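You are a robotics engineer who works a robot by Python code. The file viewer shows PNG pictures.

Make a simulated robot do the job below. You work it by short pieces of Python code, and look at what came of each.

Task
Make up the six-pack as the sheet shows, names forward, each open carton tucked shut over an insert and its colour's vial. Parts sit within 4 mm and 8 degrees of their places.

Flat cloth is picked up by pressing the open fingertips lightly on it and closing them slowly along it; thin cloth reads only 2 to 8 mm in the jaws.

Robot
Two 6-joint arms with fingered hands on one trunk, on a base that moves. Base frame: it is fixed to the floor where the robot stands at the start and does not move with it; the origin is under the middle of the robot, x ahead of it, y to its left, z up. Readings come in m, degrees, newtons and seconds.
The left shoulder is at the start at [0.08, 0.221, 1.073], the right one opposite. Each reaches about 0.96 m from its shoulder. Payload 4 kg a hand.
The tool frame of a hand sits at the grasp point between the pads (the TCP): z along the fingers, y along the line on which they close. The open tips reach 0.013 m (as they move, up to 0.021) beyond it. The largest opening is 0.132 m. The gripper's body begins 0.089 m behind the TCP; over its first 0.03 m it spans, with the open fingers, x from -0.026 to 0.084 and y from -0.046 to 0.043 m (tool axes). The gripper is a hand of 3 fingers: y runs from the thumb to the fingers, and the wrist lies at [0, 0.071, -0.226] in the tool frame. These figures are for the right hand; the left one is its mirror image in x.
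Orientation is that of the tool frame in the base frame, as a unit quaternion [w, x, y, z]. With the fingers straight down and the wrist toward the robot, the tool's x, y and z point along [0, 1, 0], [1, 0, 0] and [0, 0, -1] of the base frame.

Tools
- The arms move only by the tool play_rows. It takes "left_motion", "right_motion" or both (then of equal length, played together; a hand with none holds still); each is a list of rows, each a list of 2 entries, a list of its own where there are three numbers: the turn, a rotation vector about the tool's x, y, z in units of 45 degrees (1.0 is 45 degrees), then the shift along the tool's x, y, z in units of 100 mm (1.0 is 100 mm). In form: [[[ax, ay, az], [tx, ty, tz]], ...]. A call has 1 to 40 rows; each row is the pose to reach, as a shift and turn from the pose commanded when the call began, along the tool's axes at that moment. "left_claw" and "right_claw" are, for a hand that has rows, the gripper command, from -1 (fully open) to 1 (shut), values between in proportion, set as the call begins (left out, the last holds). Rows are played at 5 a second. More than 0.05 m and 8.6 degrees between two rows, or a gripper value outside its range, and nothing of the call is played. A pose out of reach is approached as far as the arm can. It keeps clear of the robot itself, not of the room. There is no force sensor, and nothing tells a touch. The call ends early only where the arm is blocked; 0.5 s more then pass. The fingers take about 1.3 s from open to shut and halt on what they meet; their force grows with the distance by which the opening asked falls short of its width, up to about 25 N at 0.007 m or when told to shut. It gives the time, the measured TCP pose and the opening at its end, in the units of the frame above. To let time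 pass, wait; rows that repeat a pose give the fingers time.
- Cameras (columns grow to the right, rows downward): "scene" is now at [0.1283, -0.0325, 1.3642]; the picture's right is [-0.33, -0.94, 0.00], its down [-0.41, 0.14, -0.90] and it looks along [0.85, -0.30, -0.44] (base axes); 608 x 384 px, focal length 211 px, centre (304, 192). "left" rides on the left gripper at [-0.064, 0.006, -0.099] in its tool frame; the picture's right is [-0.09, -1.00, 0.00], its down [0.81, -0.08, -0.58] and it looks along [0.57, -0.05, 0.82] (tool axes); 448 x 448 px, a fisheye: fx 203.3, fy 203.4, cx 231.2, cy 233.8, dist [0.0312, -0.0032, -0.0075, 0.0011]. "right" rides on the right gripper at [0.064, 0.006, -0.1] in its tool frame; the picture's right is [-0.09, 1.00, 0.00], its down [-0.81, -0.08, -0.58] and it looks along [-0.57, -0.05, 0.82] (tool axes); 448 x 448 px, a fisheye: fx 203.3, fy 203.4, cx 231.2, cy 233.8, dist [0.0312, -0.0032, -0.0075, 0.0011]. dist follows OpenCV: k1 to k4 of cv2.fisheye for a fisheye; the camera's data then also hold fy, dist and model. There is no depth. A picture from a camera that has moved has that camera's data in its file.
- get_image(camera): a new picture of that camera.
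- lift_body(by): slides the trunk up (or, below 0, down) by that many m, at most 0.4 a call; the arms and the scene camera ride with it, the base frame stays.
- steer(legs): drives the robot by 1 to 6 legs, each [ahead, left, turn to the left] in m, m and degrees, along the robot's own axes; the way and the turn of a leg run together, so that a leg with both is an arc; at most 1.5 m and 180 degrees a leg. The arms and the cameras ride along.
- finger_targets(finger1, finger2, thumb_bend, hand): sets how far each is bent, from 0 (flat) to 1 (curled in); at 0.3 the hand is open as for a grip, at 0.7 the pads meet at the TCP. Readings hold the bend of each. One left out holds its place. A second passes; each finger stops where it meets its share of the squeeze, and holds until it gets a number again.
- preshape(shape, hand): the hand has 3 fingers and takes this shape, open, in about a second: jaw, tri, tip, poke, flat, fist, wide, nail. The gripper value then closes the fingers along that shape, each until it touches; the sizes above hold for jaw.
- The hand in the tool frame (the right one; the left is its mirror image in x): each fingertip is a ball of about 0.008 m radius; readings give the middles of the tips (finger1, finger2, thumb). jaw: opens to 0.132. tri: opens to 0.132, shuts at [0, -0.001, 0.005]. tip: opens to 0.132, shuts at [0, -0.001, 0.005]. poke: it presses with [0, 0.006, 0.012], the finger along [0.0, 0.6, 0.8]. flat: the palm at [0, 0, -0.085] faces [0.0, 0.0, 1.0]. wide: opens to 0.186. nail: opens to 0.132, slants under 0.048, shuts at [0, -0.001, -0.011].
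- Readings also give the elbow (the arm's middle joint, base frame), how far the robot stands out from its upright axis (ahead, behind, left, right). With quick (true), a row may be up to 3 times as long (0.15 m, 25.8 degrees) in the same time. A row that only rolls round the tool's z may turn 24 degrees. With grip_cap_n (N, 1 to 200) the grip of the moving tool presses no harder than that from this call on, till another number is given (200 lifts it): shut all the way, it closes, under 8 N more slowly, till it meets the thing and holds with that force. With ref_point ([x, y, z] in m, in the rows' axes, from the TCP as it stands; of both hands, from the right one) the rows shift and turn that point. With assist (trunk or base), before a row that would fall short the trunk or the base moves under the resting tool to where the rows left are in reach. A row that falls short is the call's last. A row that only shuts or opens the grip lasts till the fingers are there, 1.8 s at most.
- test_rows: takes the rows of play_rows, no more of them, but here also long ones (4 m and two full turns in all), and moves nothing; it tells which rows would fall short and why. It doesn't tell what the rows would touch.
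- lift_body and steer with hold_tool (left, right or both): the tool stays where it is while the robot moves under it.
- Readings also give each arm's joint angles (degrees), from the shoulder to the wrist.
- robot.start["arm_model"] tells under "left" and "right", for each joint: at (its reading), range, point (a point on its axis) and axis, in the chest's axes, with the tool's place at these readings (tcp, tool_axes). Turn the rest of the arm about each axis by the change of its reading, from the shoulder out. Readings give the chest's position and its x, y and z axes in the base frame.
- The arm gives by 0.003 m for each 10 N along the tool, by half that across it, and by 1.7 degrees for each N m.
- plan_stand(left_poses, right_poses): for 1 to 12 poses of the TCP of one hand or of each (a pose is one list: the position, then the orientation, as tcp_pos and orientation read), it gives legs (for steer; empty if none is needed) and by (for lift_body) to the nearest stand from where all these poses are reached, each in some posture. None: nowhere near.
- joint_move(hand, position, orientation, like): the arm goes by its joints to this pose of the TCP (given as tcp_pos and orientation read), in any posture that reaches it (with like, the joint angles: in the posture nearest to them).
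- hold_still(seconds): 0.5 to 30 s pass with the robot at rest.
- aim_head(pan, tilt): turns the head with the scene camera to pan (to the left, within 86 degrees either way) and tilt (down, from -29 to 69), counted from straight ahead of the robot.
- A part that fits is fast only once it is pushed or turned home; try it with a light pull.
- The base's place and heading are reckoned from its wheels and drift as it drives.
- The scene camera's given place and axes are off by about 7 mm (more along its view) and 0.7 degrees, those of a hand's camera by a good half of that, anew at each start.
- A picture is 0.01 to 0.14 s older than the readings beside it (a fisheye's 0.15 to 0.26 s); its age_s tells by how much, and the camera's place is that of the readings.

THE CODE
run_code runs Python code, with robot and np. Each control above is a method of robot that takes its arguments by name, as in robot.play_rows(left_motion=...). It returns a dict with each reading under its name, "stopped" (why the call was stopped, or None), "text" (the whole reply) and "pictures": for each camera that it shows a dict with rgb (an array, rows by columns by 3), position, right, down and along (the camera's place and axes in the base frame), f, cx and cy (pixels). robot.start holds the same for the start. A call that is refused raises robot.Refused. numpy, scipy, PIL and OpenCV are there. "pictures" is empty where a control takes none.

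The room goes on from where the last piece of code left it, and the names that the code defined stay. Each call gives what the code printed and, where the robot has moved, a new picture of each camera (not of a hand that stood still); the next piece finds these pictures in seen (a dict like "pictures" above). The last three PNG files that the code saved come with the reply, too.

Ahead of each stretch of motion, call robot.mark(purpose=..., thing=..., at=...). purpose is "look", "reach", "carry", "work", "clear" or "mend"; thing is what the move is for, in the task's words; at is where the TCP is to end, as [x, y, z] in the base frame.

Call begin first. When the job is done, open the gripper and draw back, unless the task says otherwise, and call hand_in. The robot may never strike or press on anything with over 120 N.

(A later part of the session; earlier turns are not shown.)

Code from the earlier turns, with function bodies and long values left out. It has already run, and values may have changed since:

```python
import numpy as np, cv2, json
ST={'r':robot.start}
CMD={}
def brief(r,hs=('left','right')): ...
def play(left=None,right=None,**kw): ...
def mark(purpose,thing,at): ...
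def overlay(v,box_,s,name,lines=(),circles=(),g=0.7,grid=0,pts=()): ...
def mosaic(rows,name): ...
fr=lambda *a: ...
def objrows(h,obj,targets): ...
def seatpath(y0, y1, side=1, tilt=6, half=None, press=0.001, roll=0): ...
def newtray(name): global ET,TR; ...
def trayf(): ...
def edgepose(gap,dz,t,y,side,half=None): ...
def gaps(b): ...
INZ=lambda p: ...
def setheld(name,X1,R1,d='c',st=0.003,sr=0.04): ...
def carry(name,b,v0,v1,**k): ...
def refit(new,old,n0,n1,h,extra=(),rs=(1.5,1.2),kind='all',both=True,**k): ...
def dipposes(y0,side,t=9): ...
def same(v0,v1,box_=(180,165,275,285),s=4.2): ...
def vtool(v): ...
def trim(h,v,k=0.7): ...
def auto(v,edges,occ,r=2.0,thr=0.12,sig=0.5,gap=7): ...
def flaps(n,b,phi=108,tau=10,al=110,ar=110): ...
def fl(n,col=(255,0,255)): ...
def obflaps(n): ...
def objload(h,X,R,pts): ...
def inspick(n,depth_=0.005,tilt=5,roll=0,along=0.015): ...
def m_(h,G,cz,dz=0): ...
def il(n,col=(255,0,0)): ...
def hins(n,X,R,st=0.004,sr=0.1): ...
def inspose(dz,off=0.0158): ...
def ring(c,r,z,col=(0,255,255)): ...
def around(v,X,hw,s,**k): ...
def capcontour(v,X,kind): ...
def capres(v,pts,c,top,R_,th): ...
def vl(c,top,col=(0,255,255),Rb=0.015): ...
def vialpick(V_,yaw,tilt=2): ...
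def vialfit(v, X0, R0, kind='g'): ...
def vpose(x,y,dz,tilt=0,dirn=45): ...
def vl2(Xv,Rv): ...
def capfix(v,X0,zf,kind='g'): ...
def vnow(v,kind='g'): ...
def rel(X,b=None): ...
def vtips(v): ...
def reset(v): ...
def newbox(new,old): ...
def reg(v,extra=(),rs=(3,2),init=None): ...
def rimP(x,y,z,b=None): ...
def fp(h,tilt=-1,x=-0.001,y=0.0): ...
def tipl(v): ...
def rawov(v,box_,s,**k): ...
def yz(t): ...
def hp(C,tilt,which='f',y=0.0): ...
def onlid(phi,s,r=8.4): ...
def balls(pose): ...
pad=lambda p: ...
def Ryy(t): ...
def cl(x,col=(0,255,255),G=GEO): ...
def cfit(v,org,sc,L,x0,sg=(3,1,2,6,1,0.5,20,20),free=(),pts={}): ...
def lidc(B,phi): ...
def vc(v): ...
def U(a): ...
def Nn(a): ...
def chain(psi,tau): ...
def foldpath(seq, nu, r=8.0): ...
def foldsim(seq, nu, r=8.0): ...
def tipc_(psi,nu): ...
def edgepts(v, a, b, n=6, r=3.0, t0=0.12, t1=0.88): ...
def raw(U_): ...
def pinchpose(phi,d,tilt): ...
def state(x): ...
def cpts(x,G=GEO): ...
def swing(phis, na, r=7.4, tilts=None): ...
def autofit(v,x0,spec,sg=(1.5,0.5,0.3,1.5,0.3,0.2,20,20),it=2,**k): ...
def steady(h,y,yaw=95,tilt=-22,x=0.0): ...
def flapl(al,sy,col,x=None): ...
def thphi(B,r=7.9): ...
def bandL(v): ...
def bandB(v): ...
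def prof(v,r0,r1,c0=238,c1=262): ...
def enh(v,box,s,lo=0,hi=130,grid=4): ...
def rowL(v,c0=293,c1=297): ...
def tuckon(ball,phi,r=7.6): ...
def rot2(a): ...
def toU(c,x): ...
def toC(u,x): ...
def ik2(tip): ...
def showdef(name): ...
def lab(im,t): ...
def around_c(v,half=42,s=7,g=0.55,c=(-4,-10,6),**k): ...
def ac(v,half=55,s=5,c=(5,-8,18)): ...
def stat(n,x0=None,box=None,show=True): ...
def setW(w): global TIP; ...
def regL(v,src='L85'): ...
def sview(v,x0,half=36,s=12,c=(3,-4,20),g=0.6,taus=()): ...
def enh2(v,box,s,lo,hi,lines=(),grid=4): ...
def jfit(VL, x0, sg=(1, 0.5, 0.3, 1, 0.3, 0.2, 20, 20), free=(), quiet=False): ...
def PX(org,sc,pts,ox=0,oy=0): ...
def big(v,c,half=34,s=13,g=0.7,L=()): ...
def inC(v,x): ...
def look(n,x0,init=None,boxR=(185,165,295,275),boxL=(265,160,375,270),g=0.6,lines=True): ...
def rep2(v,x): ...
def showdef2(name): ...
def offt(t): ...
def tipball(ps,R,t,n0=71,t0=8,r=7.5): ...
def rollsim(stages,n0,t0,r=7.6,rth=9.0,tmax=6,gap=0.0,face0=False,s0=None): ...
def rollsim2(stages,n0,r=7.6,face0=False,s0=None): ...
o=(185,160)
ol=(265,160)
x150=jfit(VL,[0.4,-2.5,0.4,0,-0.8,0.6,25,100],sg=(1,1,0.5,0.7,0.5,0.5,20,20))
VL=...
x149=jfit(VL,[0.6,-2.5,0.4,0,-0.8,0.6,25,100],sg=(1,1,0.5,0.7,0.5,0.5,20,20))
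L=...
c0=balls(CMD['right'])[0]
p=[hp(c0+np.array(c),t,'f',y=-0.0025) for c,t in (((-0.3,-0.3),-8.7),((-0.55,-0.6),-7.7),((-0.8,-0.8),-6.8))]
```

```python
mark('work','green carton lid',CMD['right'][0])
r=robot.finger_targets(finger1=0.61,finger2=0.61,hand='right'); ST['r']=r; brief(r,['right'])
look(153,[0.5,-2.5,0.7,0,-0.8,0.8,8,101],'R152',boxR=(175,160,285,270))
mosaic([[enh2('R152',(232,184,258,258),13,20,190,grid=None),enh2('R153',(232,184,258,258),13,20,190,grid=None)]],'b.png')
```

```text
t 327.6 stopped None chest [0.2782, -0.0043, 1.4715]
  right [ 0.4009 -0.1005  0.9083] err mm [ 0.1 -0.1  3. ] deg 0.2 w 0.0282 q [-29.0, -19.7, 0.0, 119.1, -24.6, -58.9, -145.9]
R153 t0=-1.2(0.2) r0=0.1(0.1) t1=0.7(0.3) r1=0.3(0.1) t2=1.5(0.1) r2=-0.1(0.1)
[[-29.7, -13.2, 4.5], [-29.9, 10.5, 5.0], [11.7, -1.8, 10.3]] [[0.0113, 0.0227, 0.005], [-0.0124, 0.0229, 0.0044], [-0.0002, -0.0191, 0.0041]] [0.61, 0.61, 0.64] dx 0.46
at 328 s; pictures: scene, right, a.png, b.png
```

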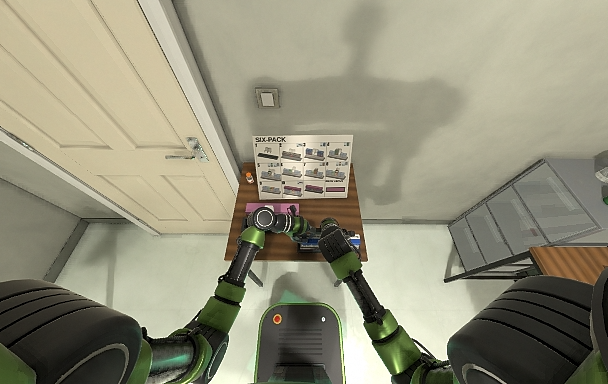

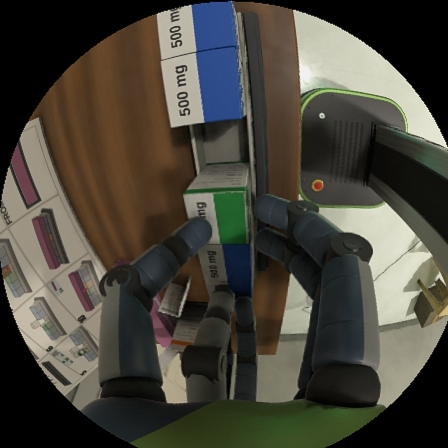

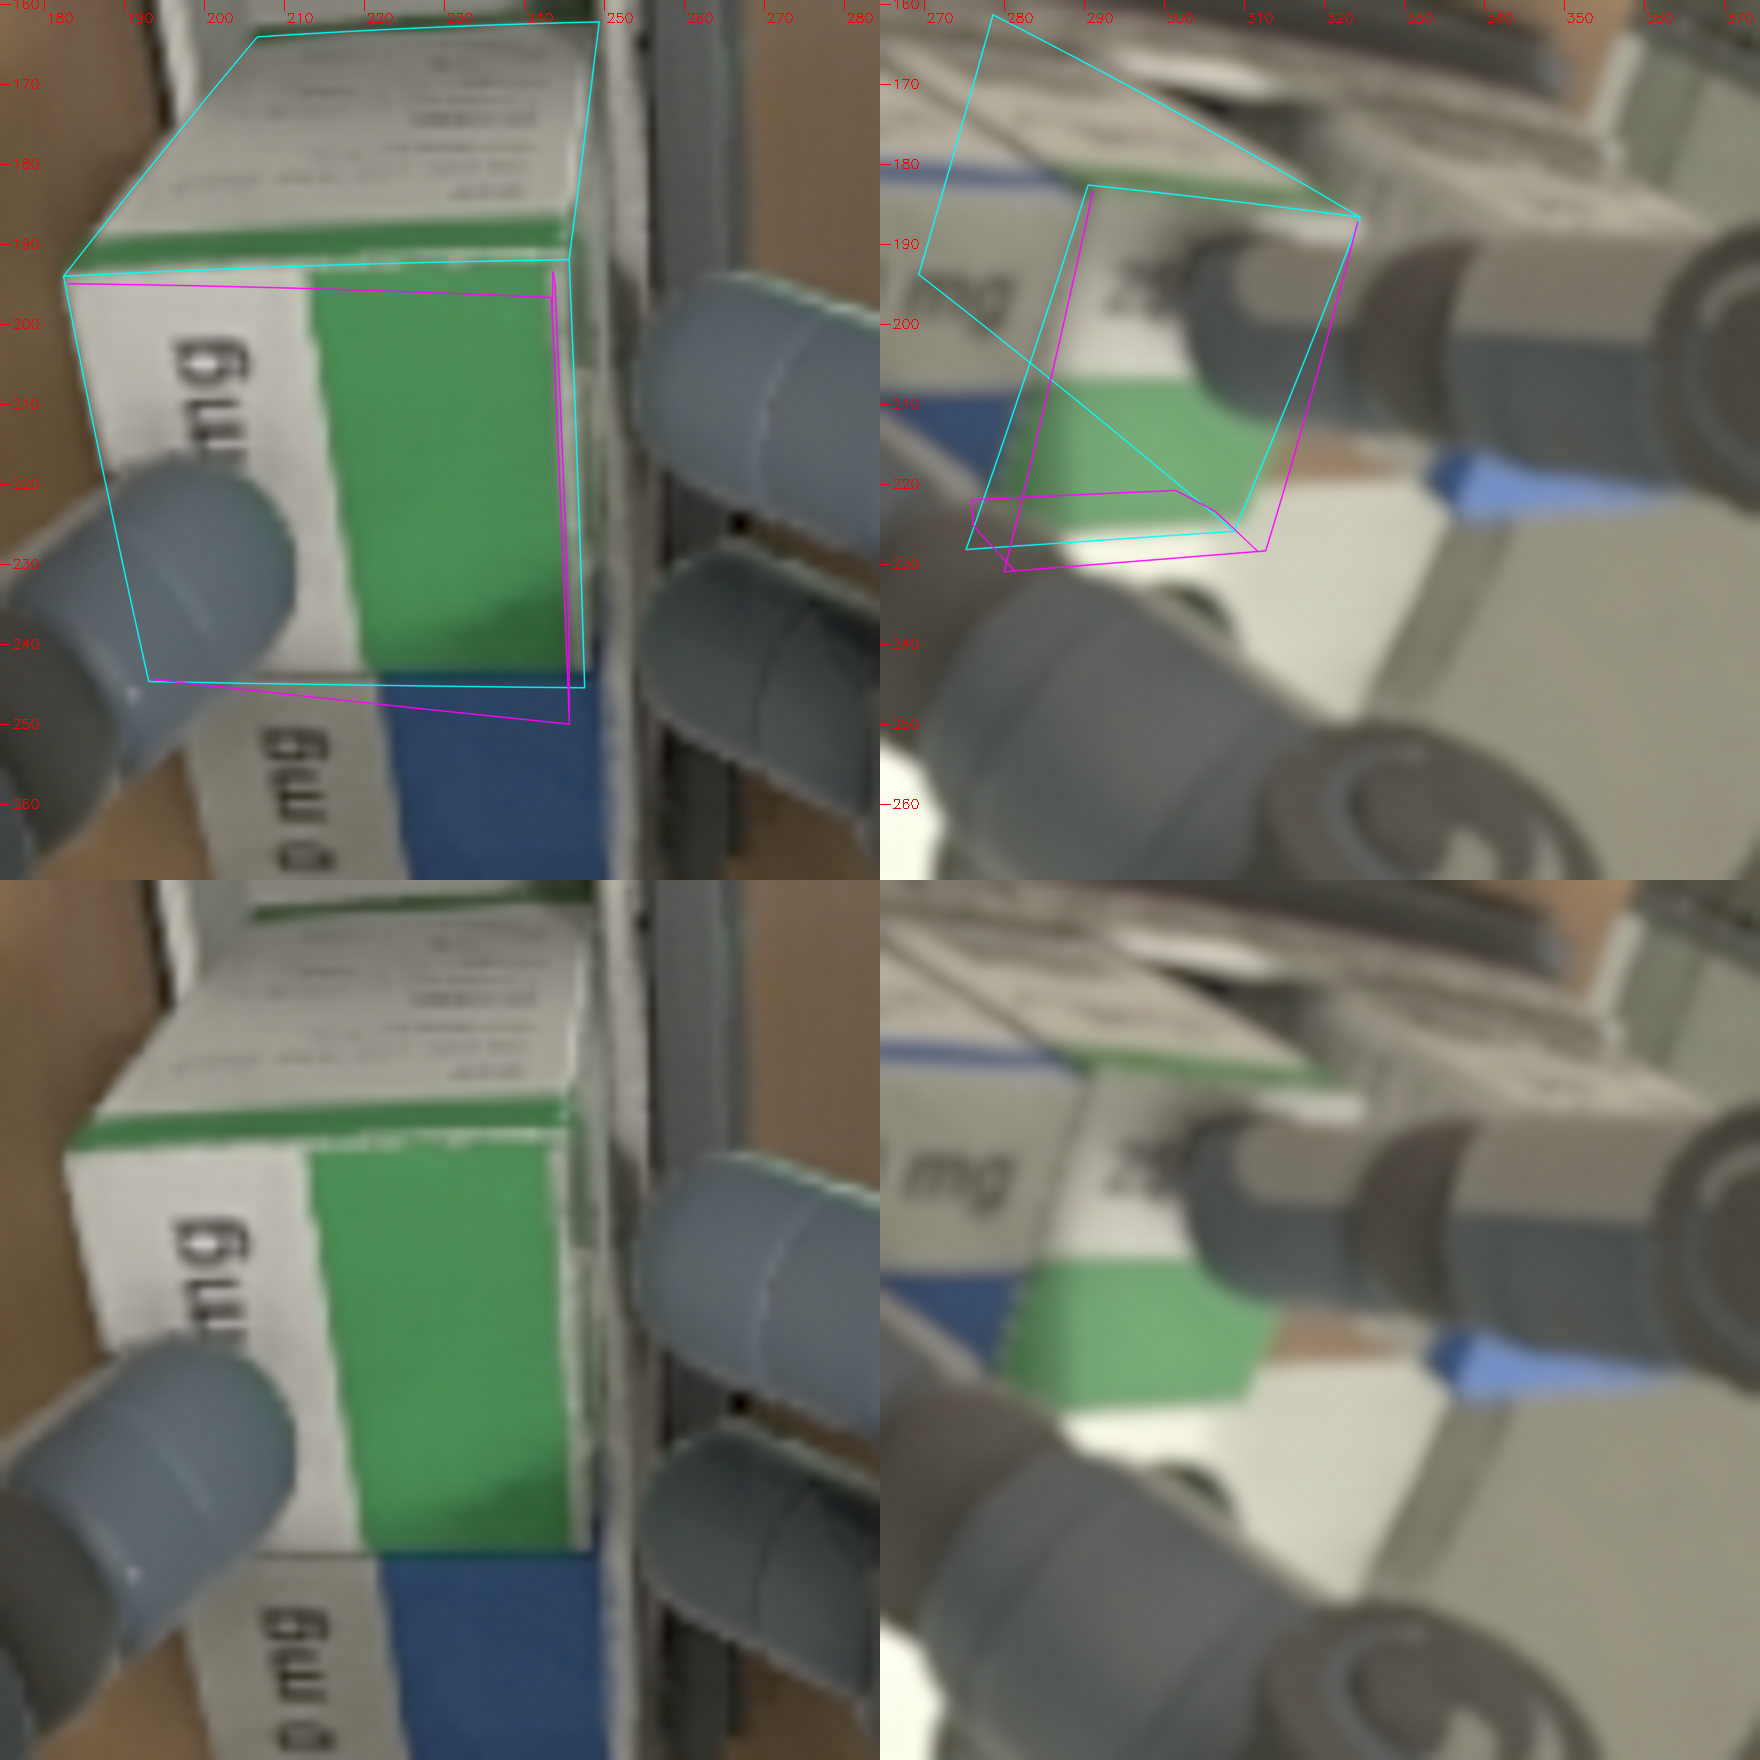

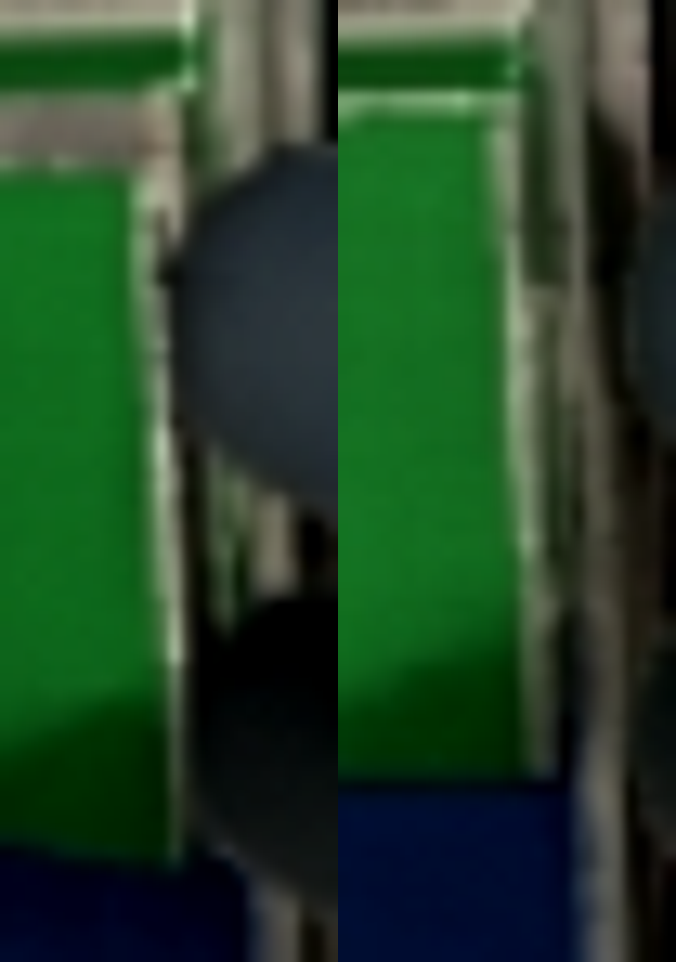

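```python
t0=balls(CMD['right'])[1]; P,T=CMD['right']
p=[(P+np.array([0,0,d/1000]),T) for d in(-1.2,-2.0,-0.5,1.2,2.6)]
mark('work','green carton lid',p[1][0])
r=play(right=p)
look(154,[0.5,-2.3,0.5,0,-0.8,0.8,0,95],'R153',boxR=(175,160,285,270))
```

```text
t 329.1 stopped None chest [0.2782, -0.0043, 1.4715]
  right [ 0.3989 -0.1003  0.9102] err mm [-1.9  0.1  2.3] deg 0.2 w 0.0282 q [-29.0, -19.6, 0.0, 119.5, -24.4, -59.3, -146.1]
R154 t0=-2.2(0.2) r0=0.1(0.1) t1=-0.1(0.3) r1=0.2(0.1) t2=1.1(0.2) r2=-0.2(0.1)
[[-29.2, -13.2, 7.6], [-30.2, 10.5, 8.0], [11.4, -1.8, 13.3]] [[0.0113, 0.0219, 0.0049], [-0.0124, 0.0229, 0.0044], [-0.0002, -0.0191, 0.0041]] [0.61, 0.61, 0.64] dx 0.5
at 329 s; pictures: scene, a.png
```

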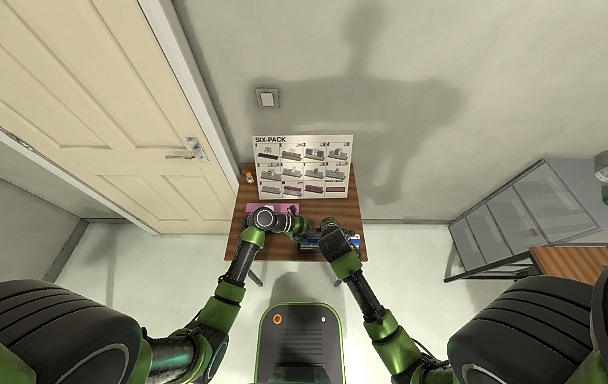

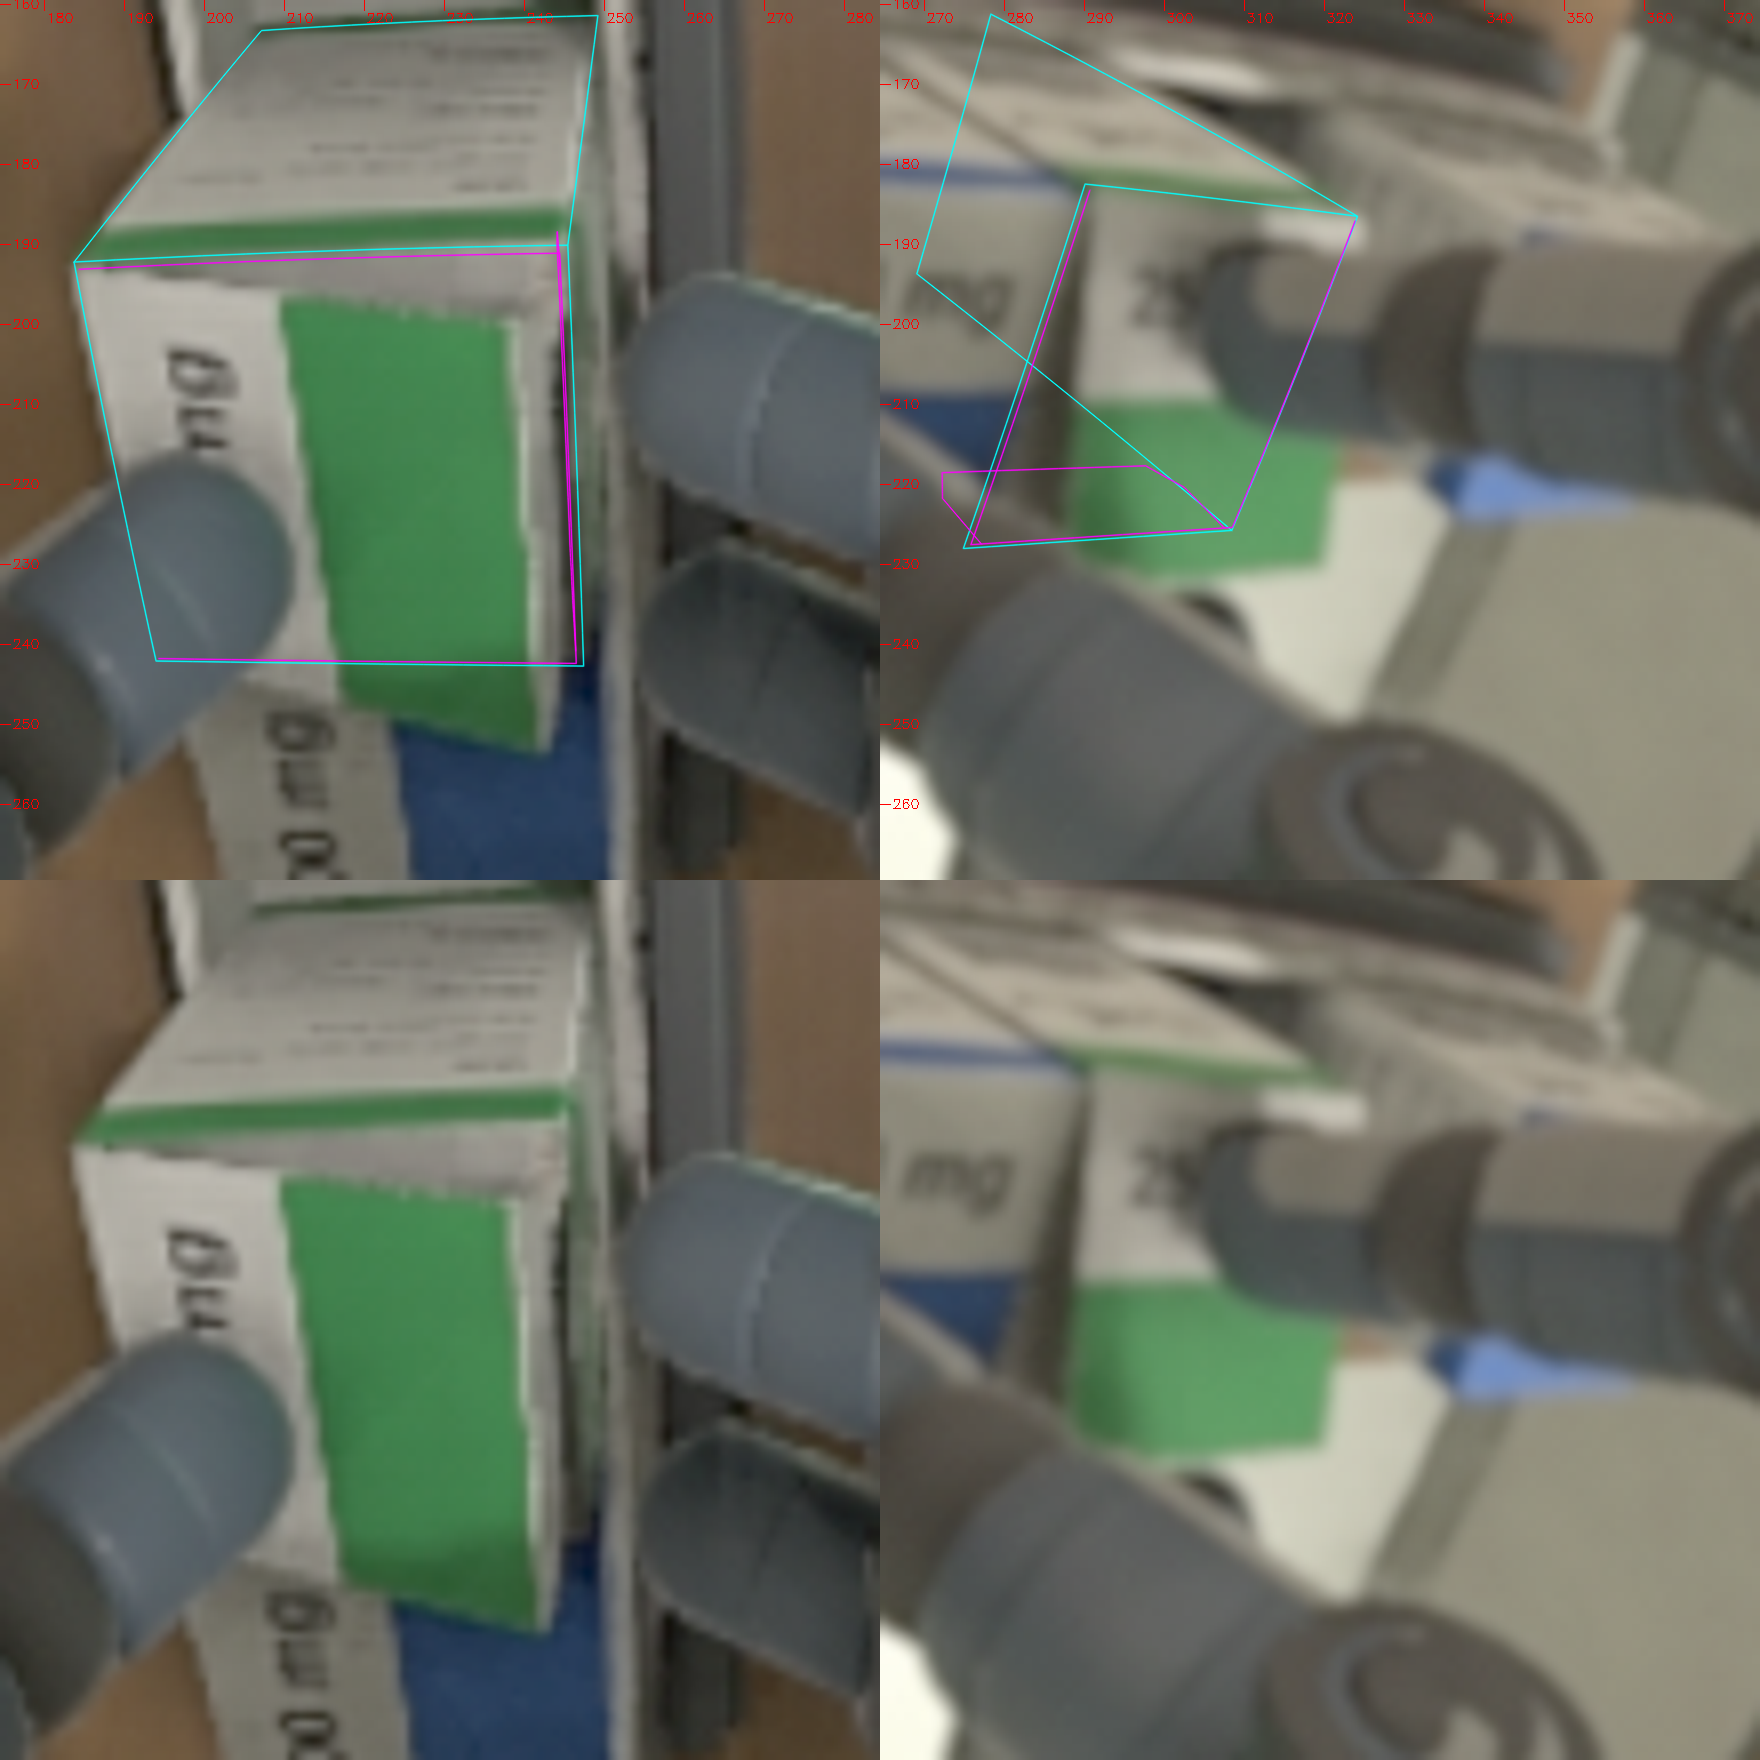

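```python
print(balls(CMD['right']))
off=np.array([1.0,2.0])
W_=[((6,15.8),-6.5),((-1,18.2),-6),((-8,19.5),-5.5),((-11.5,17),-5),((-12.5,13),-5),((-12.8,9),-5),((-12.8,6.3),-5),((-12.8,5.0),-5)]
p=[hp(np.array(c)-off,t,'th',y=-0.0022) for c,t in W_]
mark('work','green carton lid',p[-1][0])
r=play(right=p)
r=robot.hold_still(seconds=5); ST['r']=r; brief(r,['right'])
look(155,[0.2,-2.3,0.3,0,-0.8,0.5,0,100],'R154',boxR=(155,160,265,270))
```

```text
[array([-24.7,   5.9]), array([10.3, 11.3])]
t 331.2 stopped None chest [0.2768, -0.0045, 1.4717]
  right [ 0.3756 -0.1018  0.9082] err mm [-1.1 -1.7  8. ] deg 0.9 w 0.0273 q [-30.9, -22.3, 0.0, 121.1, -25.3, -60.0, -143.9]
t 336.2 stopped None chest [0.2768, -0.0042, 1.4716]
  right [ 0.3756 -0.1018  0.9082] err mm [-1.1 -1.7  8. ] deg 0.8 w 0.0273 q [-30.9, -22.3, 0.0, 121.1, -25.4, -60.0, -143.9]
R155 t0=-1.8(0.2) r0=0.2(0.1) t1=0.6(0.3) r1=0.3(0.1) t2=1.1(0.1) r2=-0.2(0.1)
[[-51.5, -14.6, 4.5], [-52.4, 9.1, 4.8], [-12.1, -3.6, 10.9]] [[0.0113, 0.0219, 0.0049], [-0.0124, 0.0229, 0.0044], [0.0002, -0.0179, 0.0024]] [0.61, 0.61, 0.63] dx 0.47
at 336 s; pictures: scene, right, a.png
```

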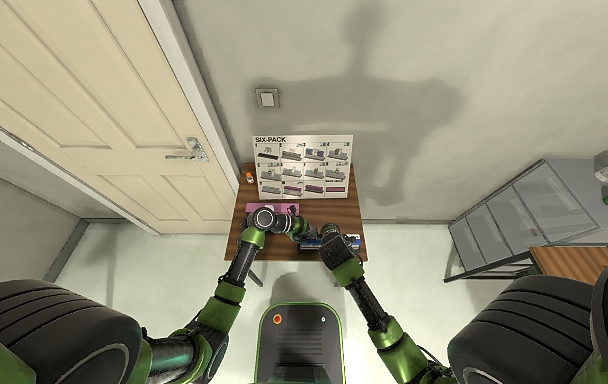

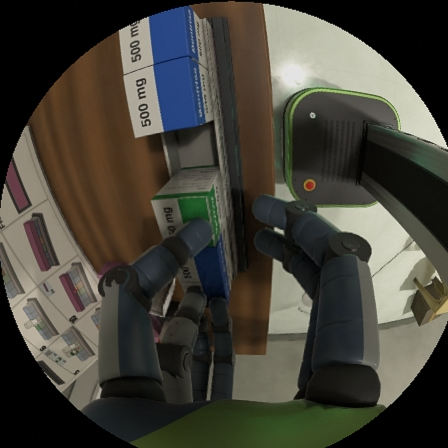

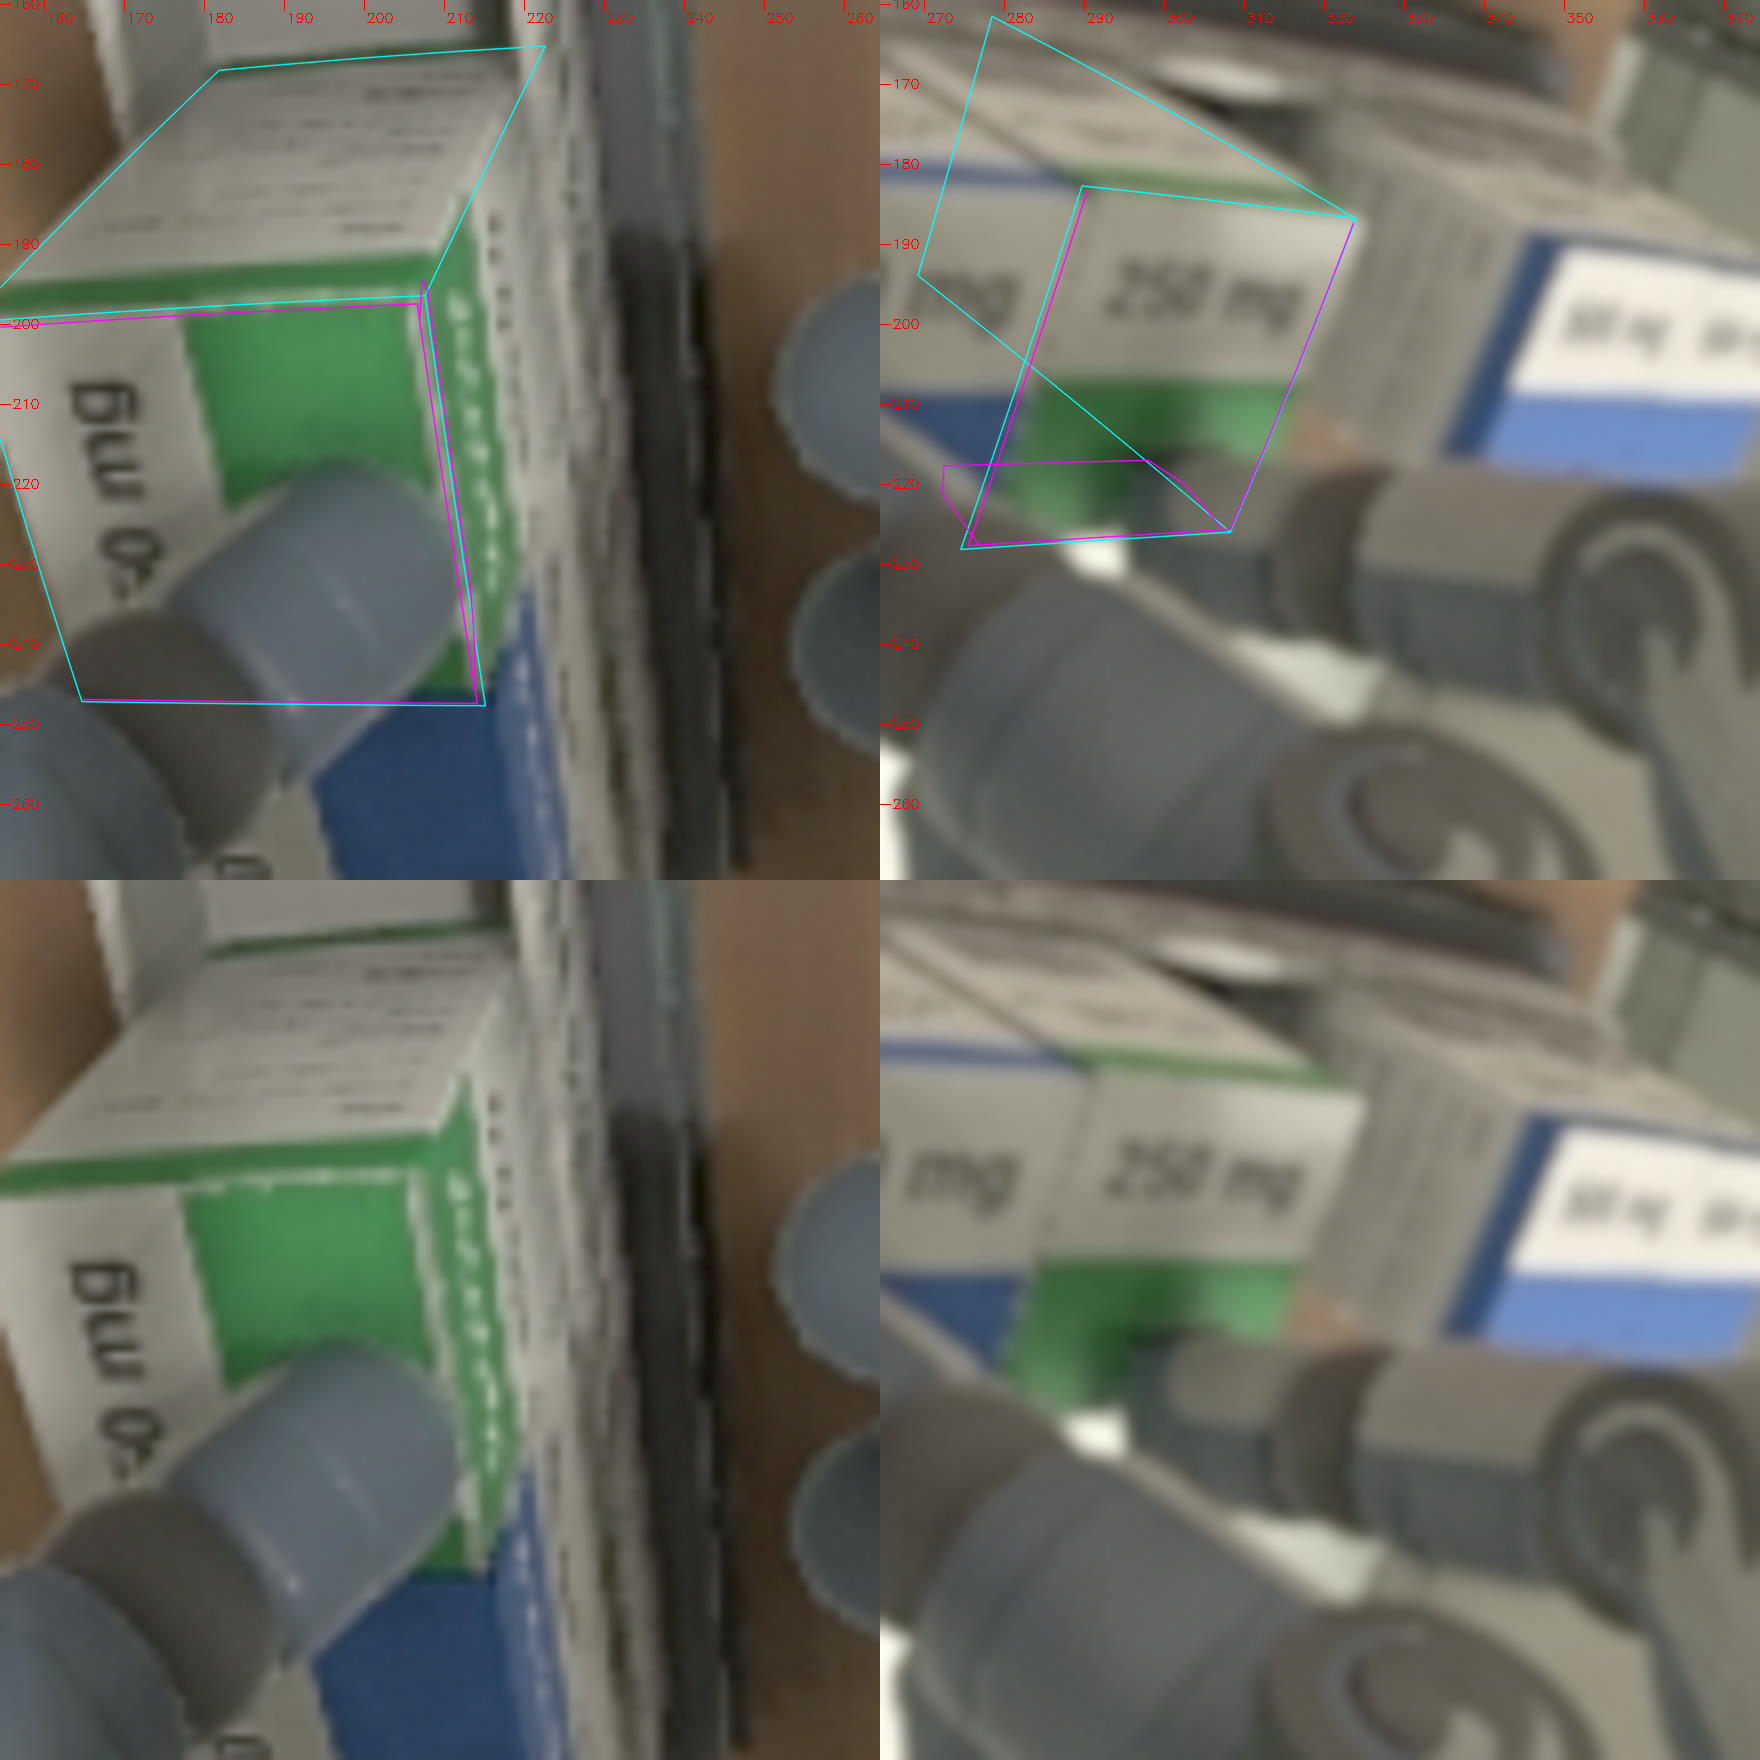

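```python
W_=[((-12.6,9),-5),((-12.2,14),-5),((-11,21),-6),((-9,29),-7),((-7,35),-8)]
p=[hp(np.array(c)-off,t,'th',y=-0.0022) for c,t in W_]
mark('clear','green carton lid',p[-1][0])
r=play(right=p)
look(156,[0.4,-2.3,0.3,0,-0.8,0.5,25,100],'R155',boxR=(160,150,270,260))
```

```text
t 337.8 stopped None chest [0.277, -0.0038, 1.4717]
  right [ 0.3815 -0.1005  0.9327] err mm [-0.9 -0.4  3.5] deg 0.2 w 0.0285 q [-31.6, -22.5, 0.0, 124.8, -26.4, -61.7, -144.3]
R156 t0=-2.1(0.3) r0=0.2(0.1) t1=-0.5(0.3) r1=0.5(0.1) t2=1.9(0.2) r2=0.1(0.1)
[[-47.5, -13.8, 27.7], [-48.5, 9.9, 28.0], [-6.9, -2.3, 33.1]] [[0.0113, 0.0219, 0.0049], [-0.0124, 0.0229, 0.0044], [-0.0004, -0.019, 0.0049]] [0.61, 0.61, 0.64] dx 0.45
at 338 s; pictures: scene, right, a.png
```

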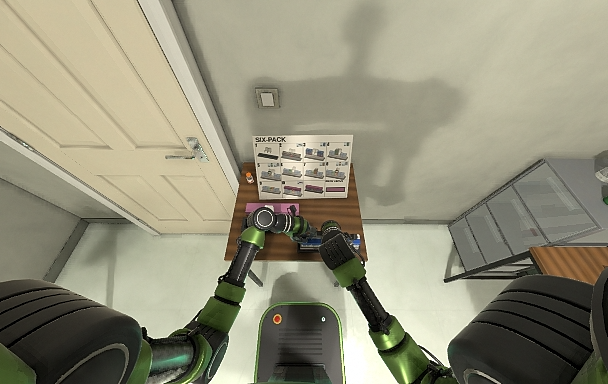

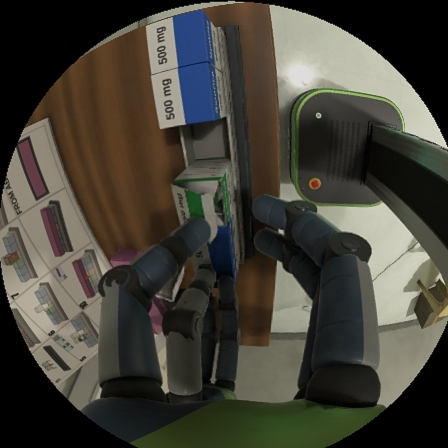

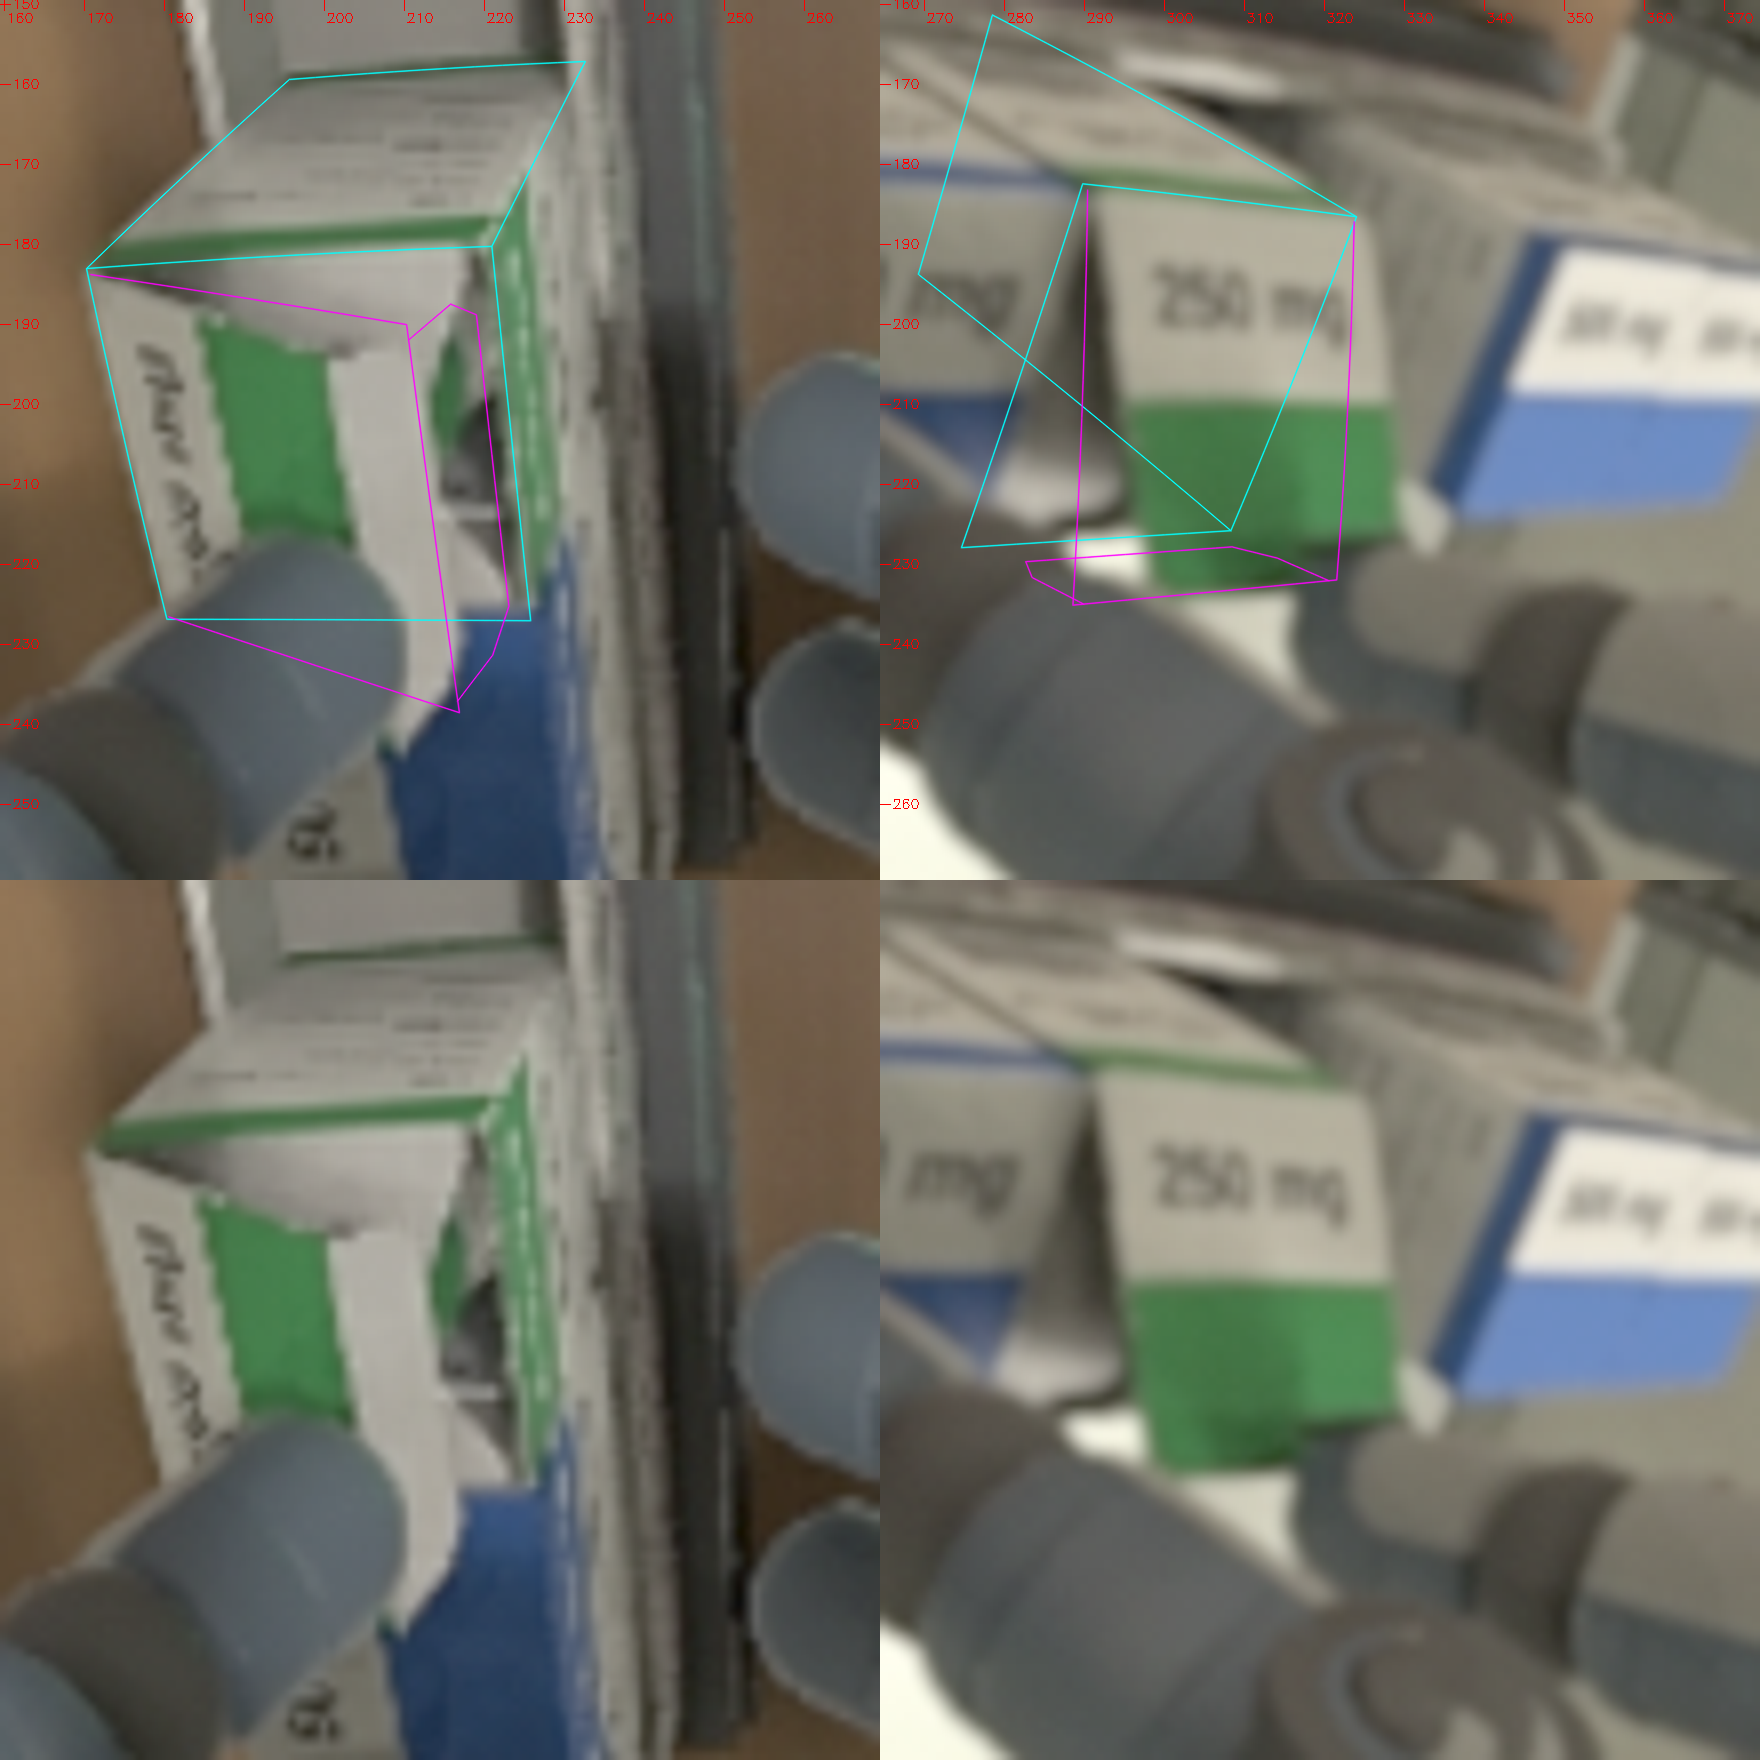

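```python
o=(160,150); ol=(265,160)
VL={'R156':{'BRT-FRT':PX(o,8,[(120,270),(300,257),(470,243)]),'hR-hL':PX(o,8,[(100,340),(130,460),(155,560)]),'eL-eR':PX(o,8,[(328,370),(340,450),(355,530),(402,750)]),'hR-eR':PX(o,8,[(130,290),(220,320),(315,352)]),'FRT-FLT':PX(o,8,[(490,270),(505,400),(522,550)]),'tL-tR':PX(o,8,[(432,420),(442,500),(460,620)])},
    'L156':{'eL-eR':PX(ol,8,[(1190,592),(1260,588)],880),'hL-eL':PX(ol,8,[(1100,230),(1128,400),(1150,540)],880),'hR-hL':PX(ol,8,[(1130,195),(1330,218)],880),'hR-eR':PX(ol,8,[(1374,260),(1390,400),(1400,500)],880)}}
x156=jfit(VL,[0.4,-2.5,0.4,0,-0.8,0.6,39,100],sg=(1,1,0.5,0.7,0.5,0.5,20,20)); rep2('R156',x156)
o=(175,160)
VL={'R154':{'BRT-FRT':PX(o,8,[(120,262),(330,249),(540,239)]),'hR-hL':PX(o,8,[(82,310),(100,390),(115,450)]),'eL-eR':PX(o,8,[(513,340),(526,540),(541,730)]),'hR-eR':PX(o,8,[(130,276),(290,297),(490,320)]),'hL-eL':PX(o,8,[(250,685),(400,717),(520,747)]),'FRT-FLT':PX(o,8,[(570,260),(576,420),(583,600)]),'tL-tR':PX(o,8,[(552,380),(556,500),(561,620)])},
    'L154':{'eL-eR':PX(ol,8,[(1180,580),(1250,575),(1310,569)],880),'hL-eL':PX(ol,8,[(1090,230),(1075,400),(1072,500)],880),'hR-hL':PX(ol,8,[(1130,195),(1250,208)],880),'hR-eR':PX(ol,8,[(1335,470),(1325,550)],880)}}
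x154=jfit(VL,[0.4,-2.5,0.4,0,-0.8,0.6,20,100],sg=(1,1,0.5,0.7,0.5,0.5,20,20)); rep2('R154',x154)
L=cl(x156)
mosaic([[enh2('R156',(180,172,236,250),11,20,210,grid=None),enh2('R156',(180,172,236,250),11,20,210,L,grid=None),enh2('R154',(226,182,256,260),11,20,210,grid=None)]],'a.png')
```

```text
dx=0.6(0.1) dy=-2.9(0.2) dz=0.7(0.3) pitch=0.0(0.6) yaw=-0.5(0.3) roll=0.6(0.4) phi=37.6(0.7) tau=104.6(1.4) {'R156:BRT-FRT': [0.9, 0.8, 0.2], 'R156:eL-eR': [0.1, -0.0, 0.2, 1.2], 'L156:eL-eR': [-1.7, -1.3], 'L156:hL-eL': [0.1, -0.7, -1.5]}
balls [[-48.0, -11.3, 27.1], [-49.3, 12.3, 27.2], [-7.6, 0.8, 32.4]] E [-10.6  22.8] tip [-15.3  11.9] psi 19.0 tipdist [np.float64(36.1), np.float64(37.3)] along/normal [[10.6, 36.1], [11.1, 37.3]] thumb n 9.5
dx=0.6(0.1) dy=-2.6(0.1) dz=0.6(0.2) pitch=-0.2(0.6) yaw=-0.3(0.3) roll=0.6(0.4) phi=20.1(0.7) tau=103.9(1.1) {}
balls [[-29.6, -10.8, 7.3], [-30.8, 12.9, 7.4], [10.9, 1.0, 12.7]] E [-16.1  12.9] tip [-17.3   1.2] psi 1.4 tipdist [np.float64(13.7), np.float64(14.8)] along/normal [[7.1, 12.8], [7.1, 14.0]] thumb n 9.0
at 338 s; pictures: a.png
```

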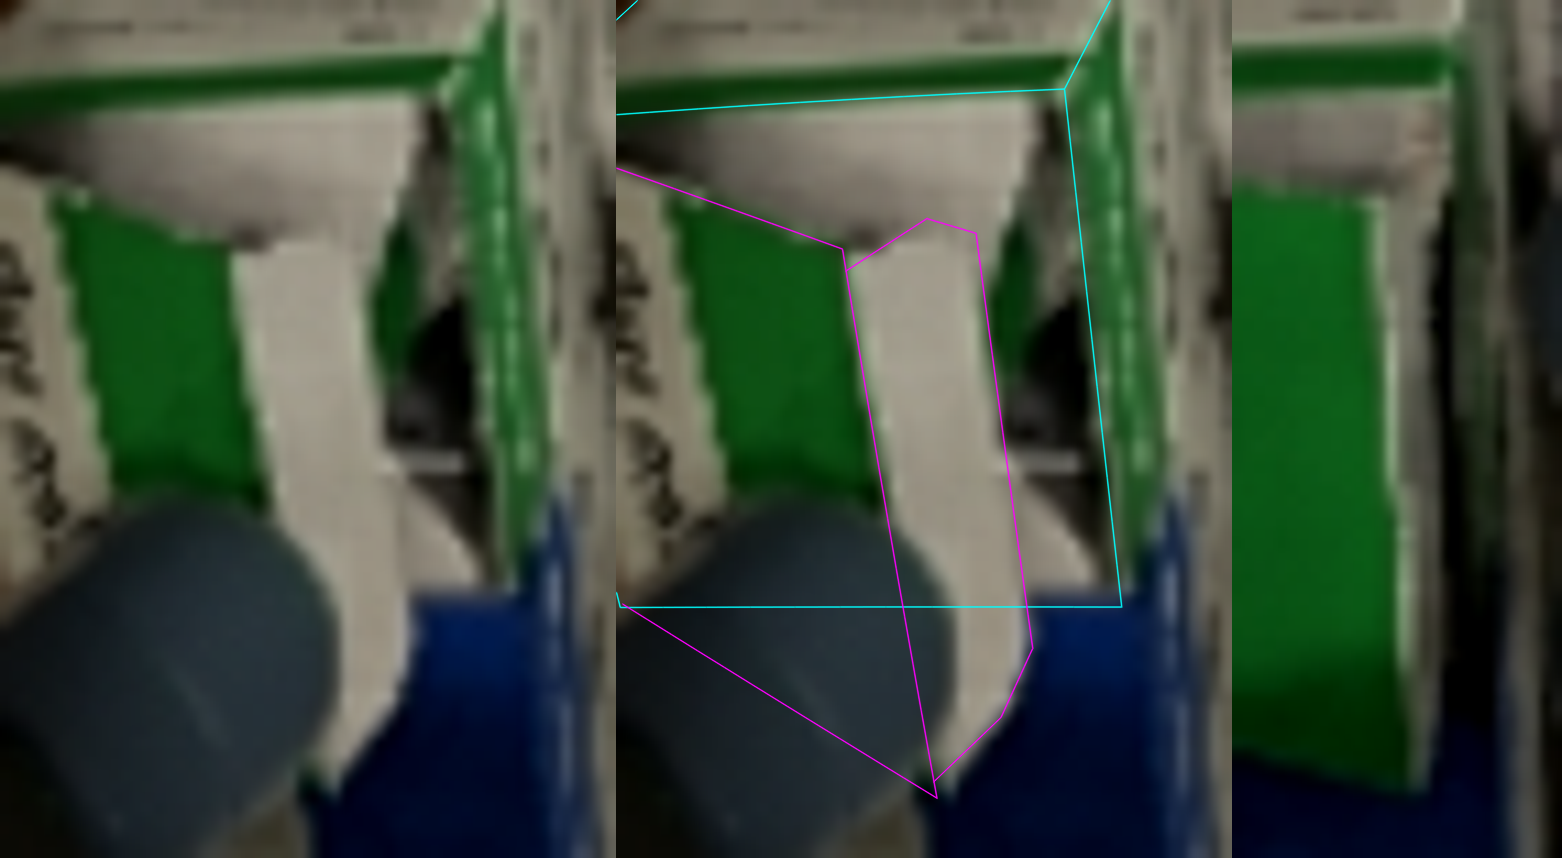

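```python
ims=[]
for n,ph in ((82,78),(85,67),(86,66)):
    v='R%d'%n; vl='L%d'%n
    a=lab(overlay(v,(175,160,275,270),6,None,g=0.6,grid=10),v); b=lab(overlay(vl,(275,165,375,275),6,None,g=0.6,grid=10),vl)
    ims.append((a,b))
mosaic([[i[0] for i in ims],[i[1] for i in ims]],'a.png')
ims=[]
for n in (133,134,135):
    v='R%d'%n; vl='L%d'%n
    a=lab(overlay(v,(175,160,275,270),6,None,g=0.6,grid=10),v); b=lab(overlay(vl,(275,165,375,275),6,None,g=0.6,grid=10),vl)
    ims.append((a,b))
mosaic([[i[0] for i in ims],[i[1] for i in ims]],'b.png')
```

```text
at 338 s; pictures: a.png, b.png
```

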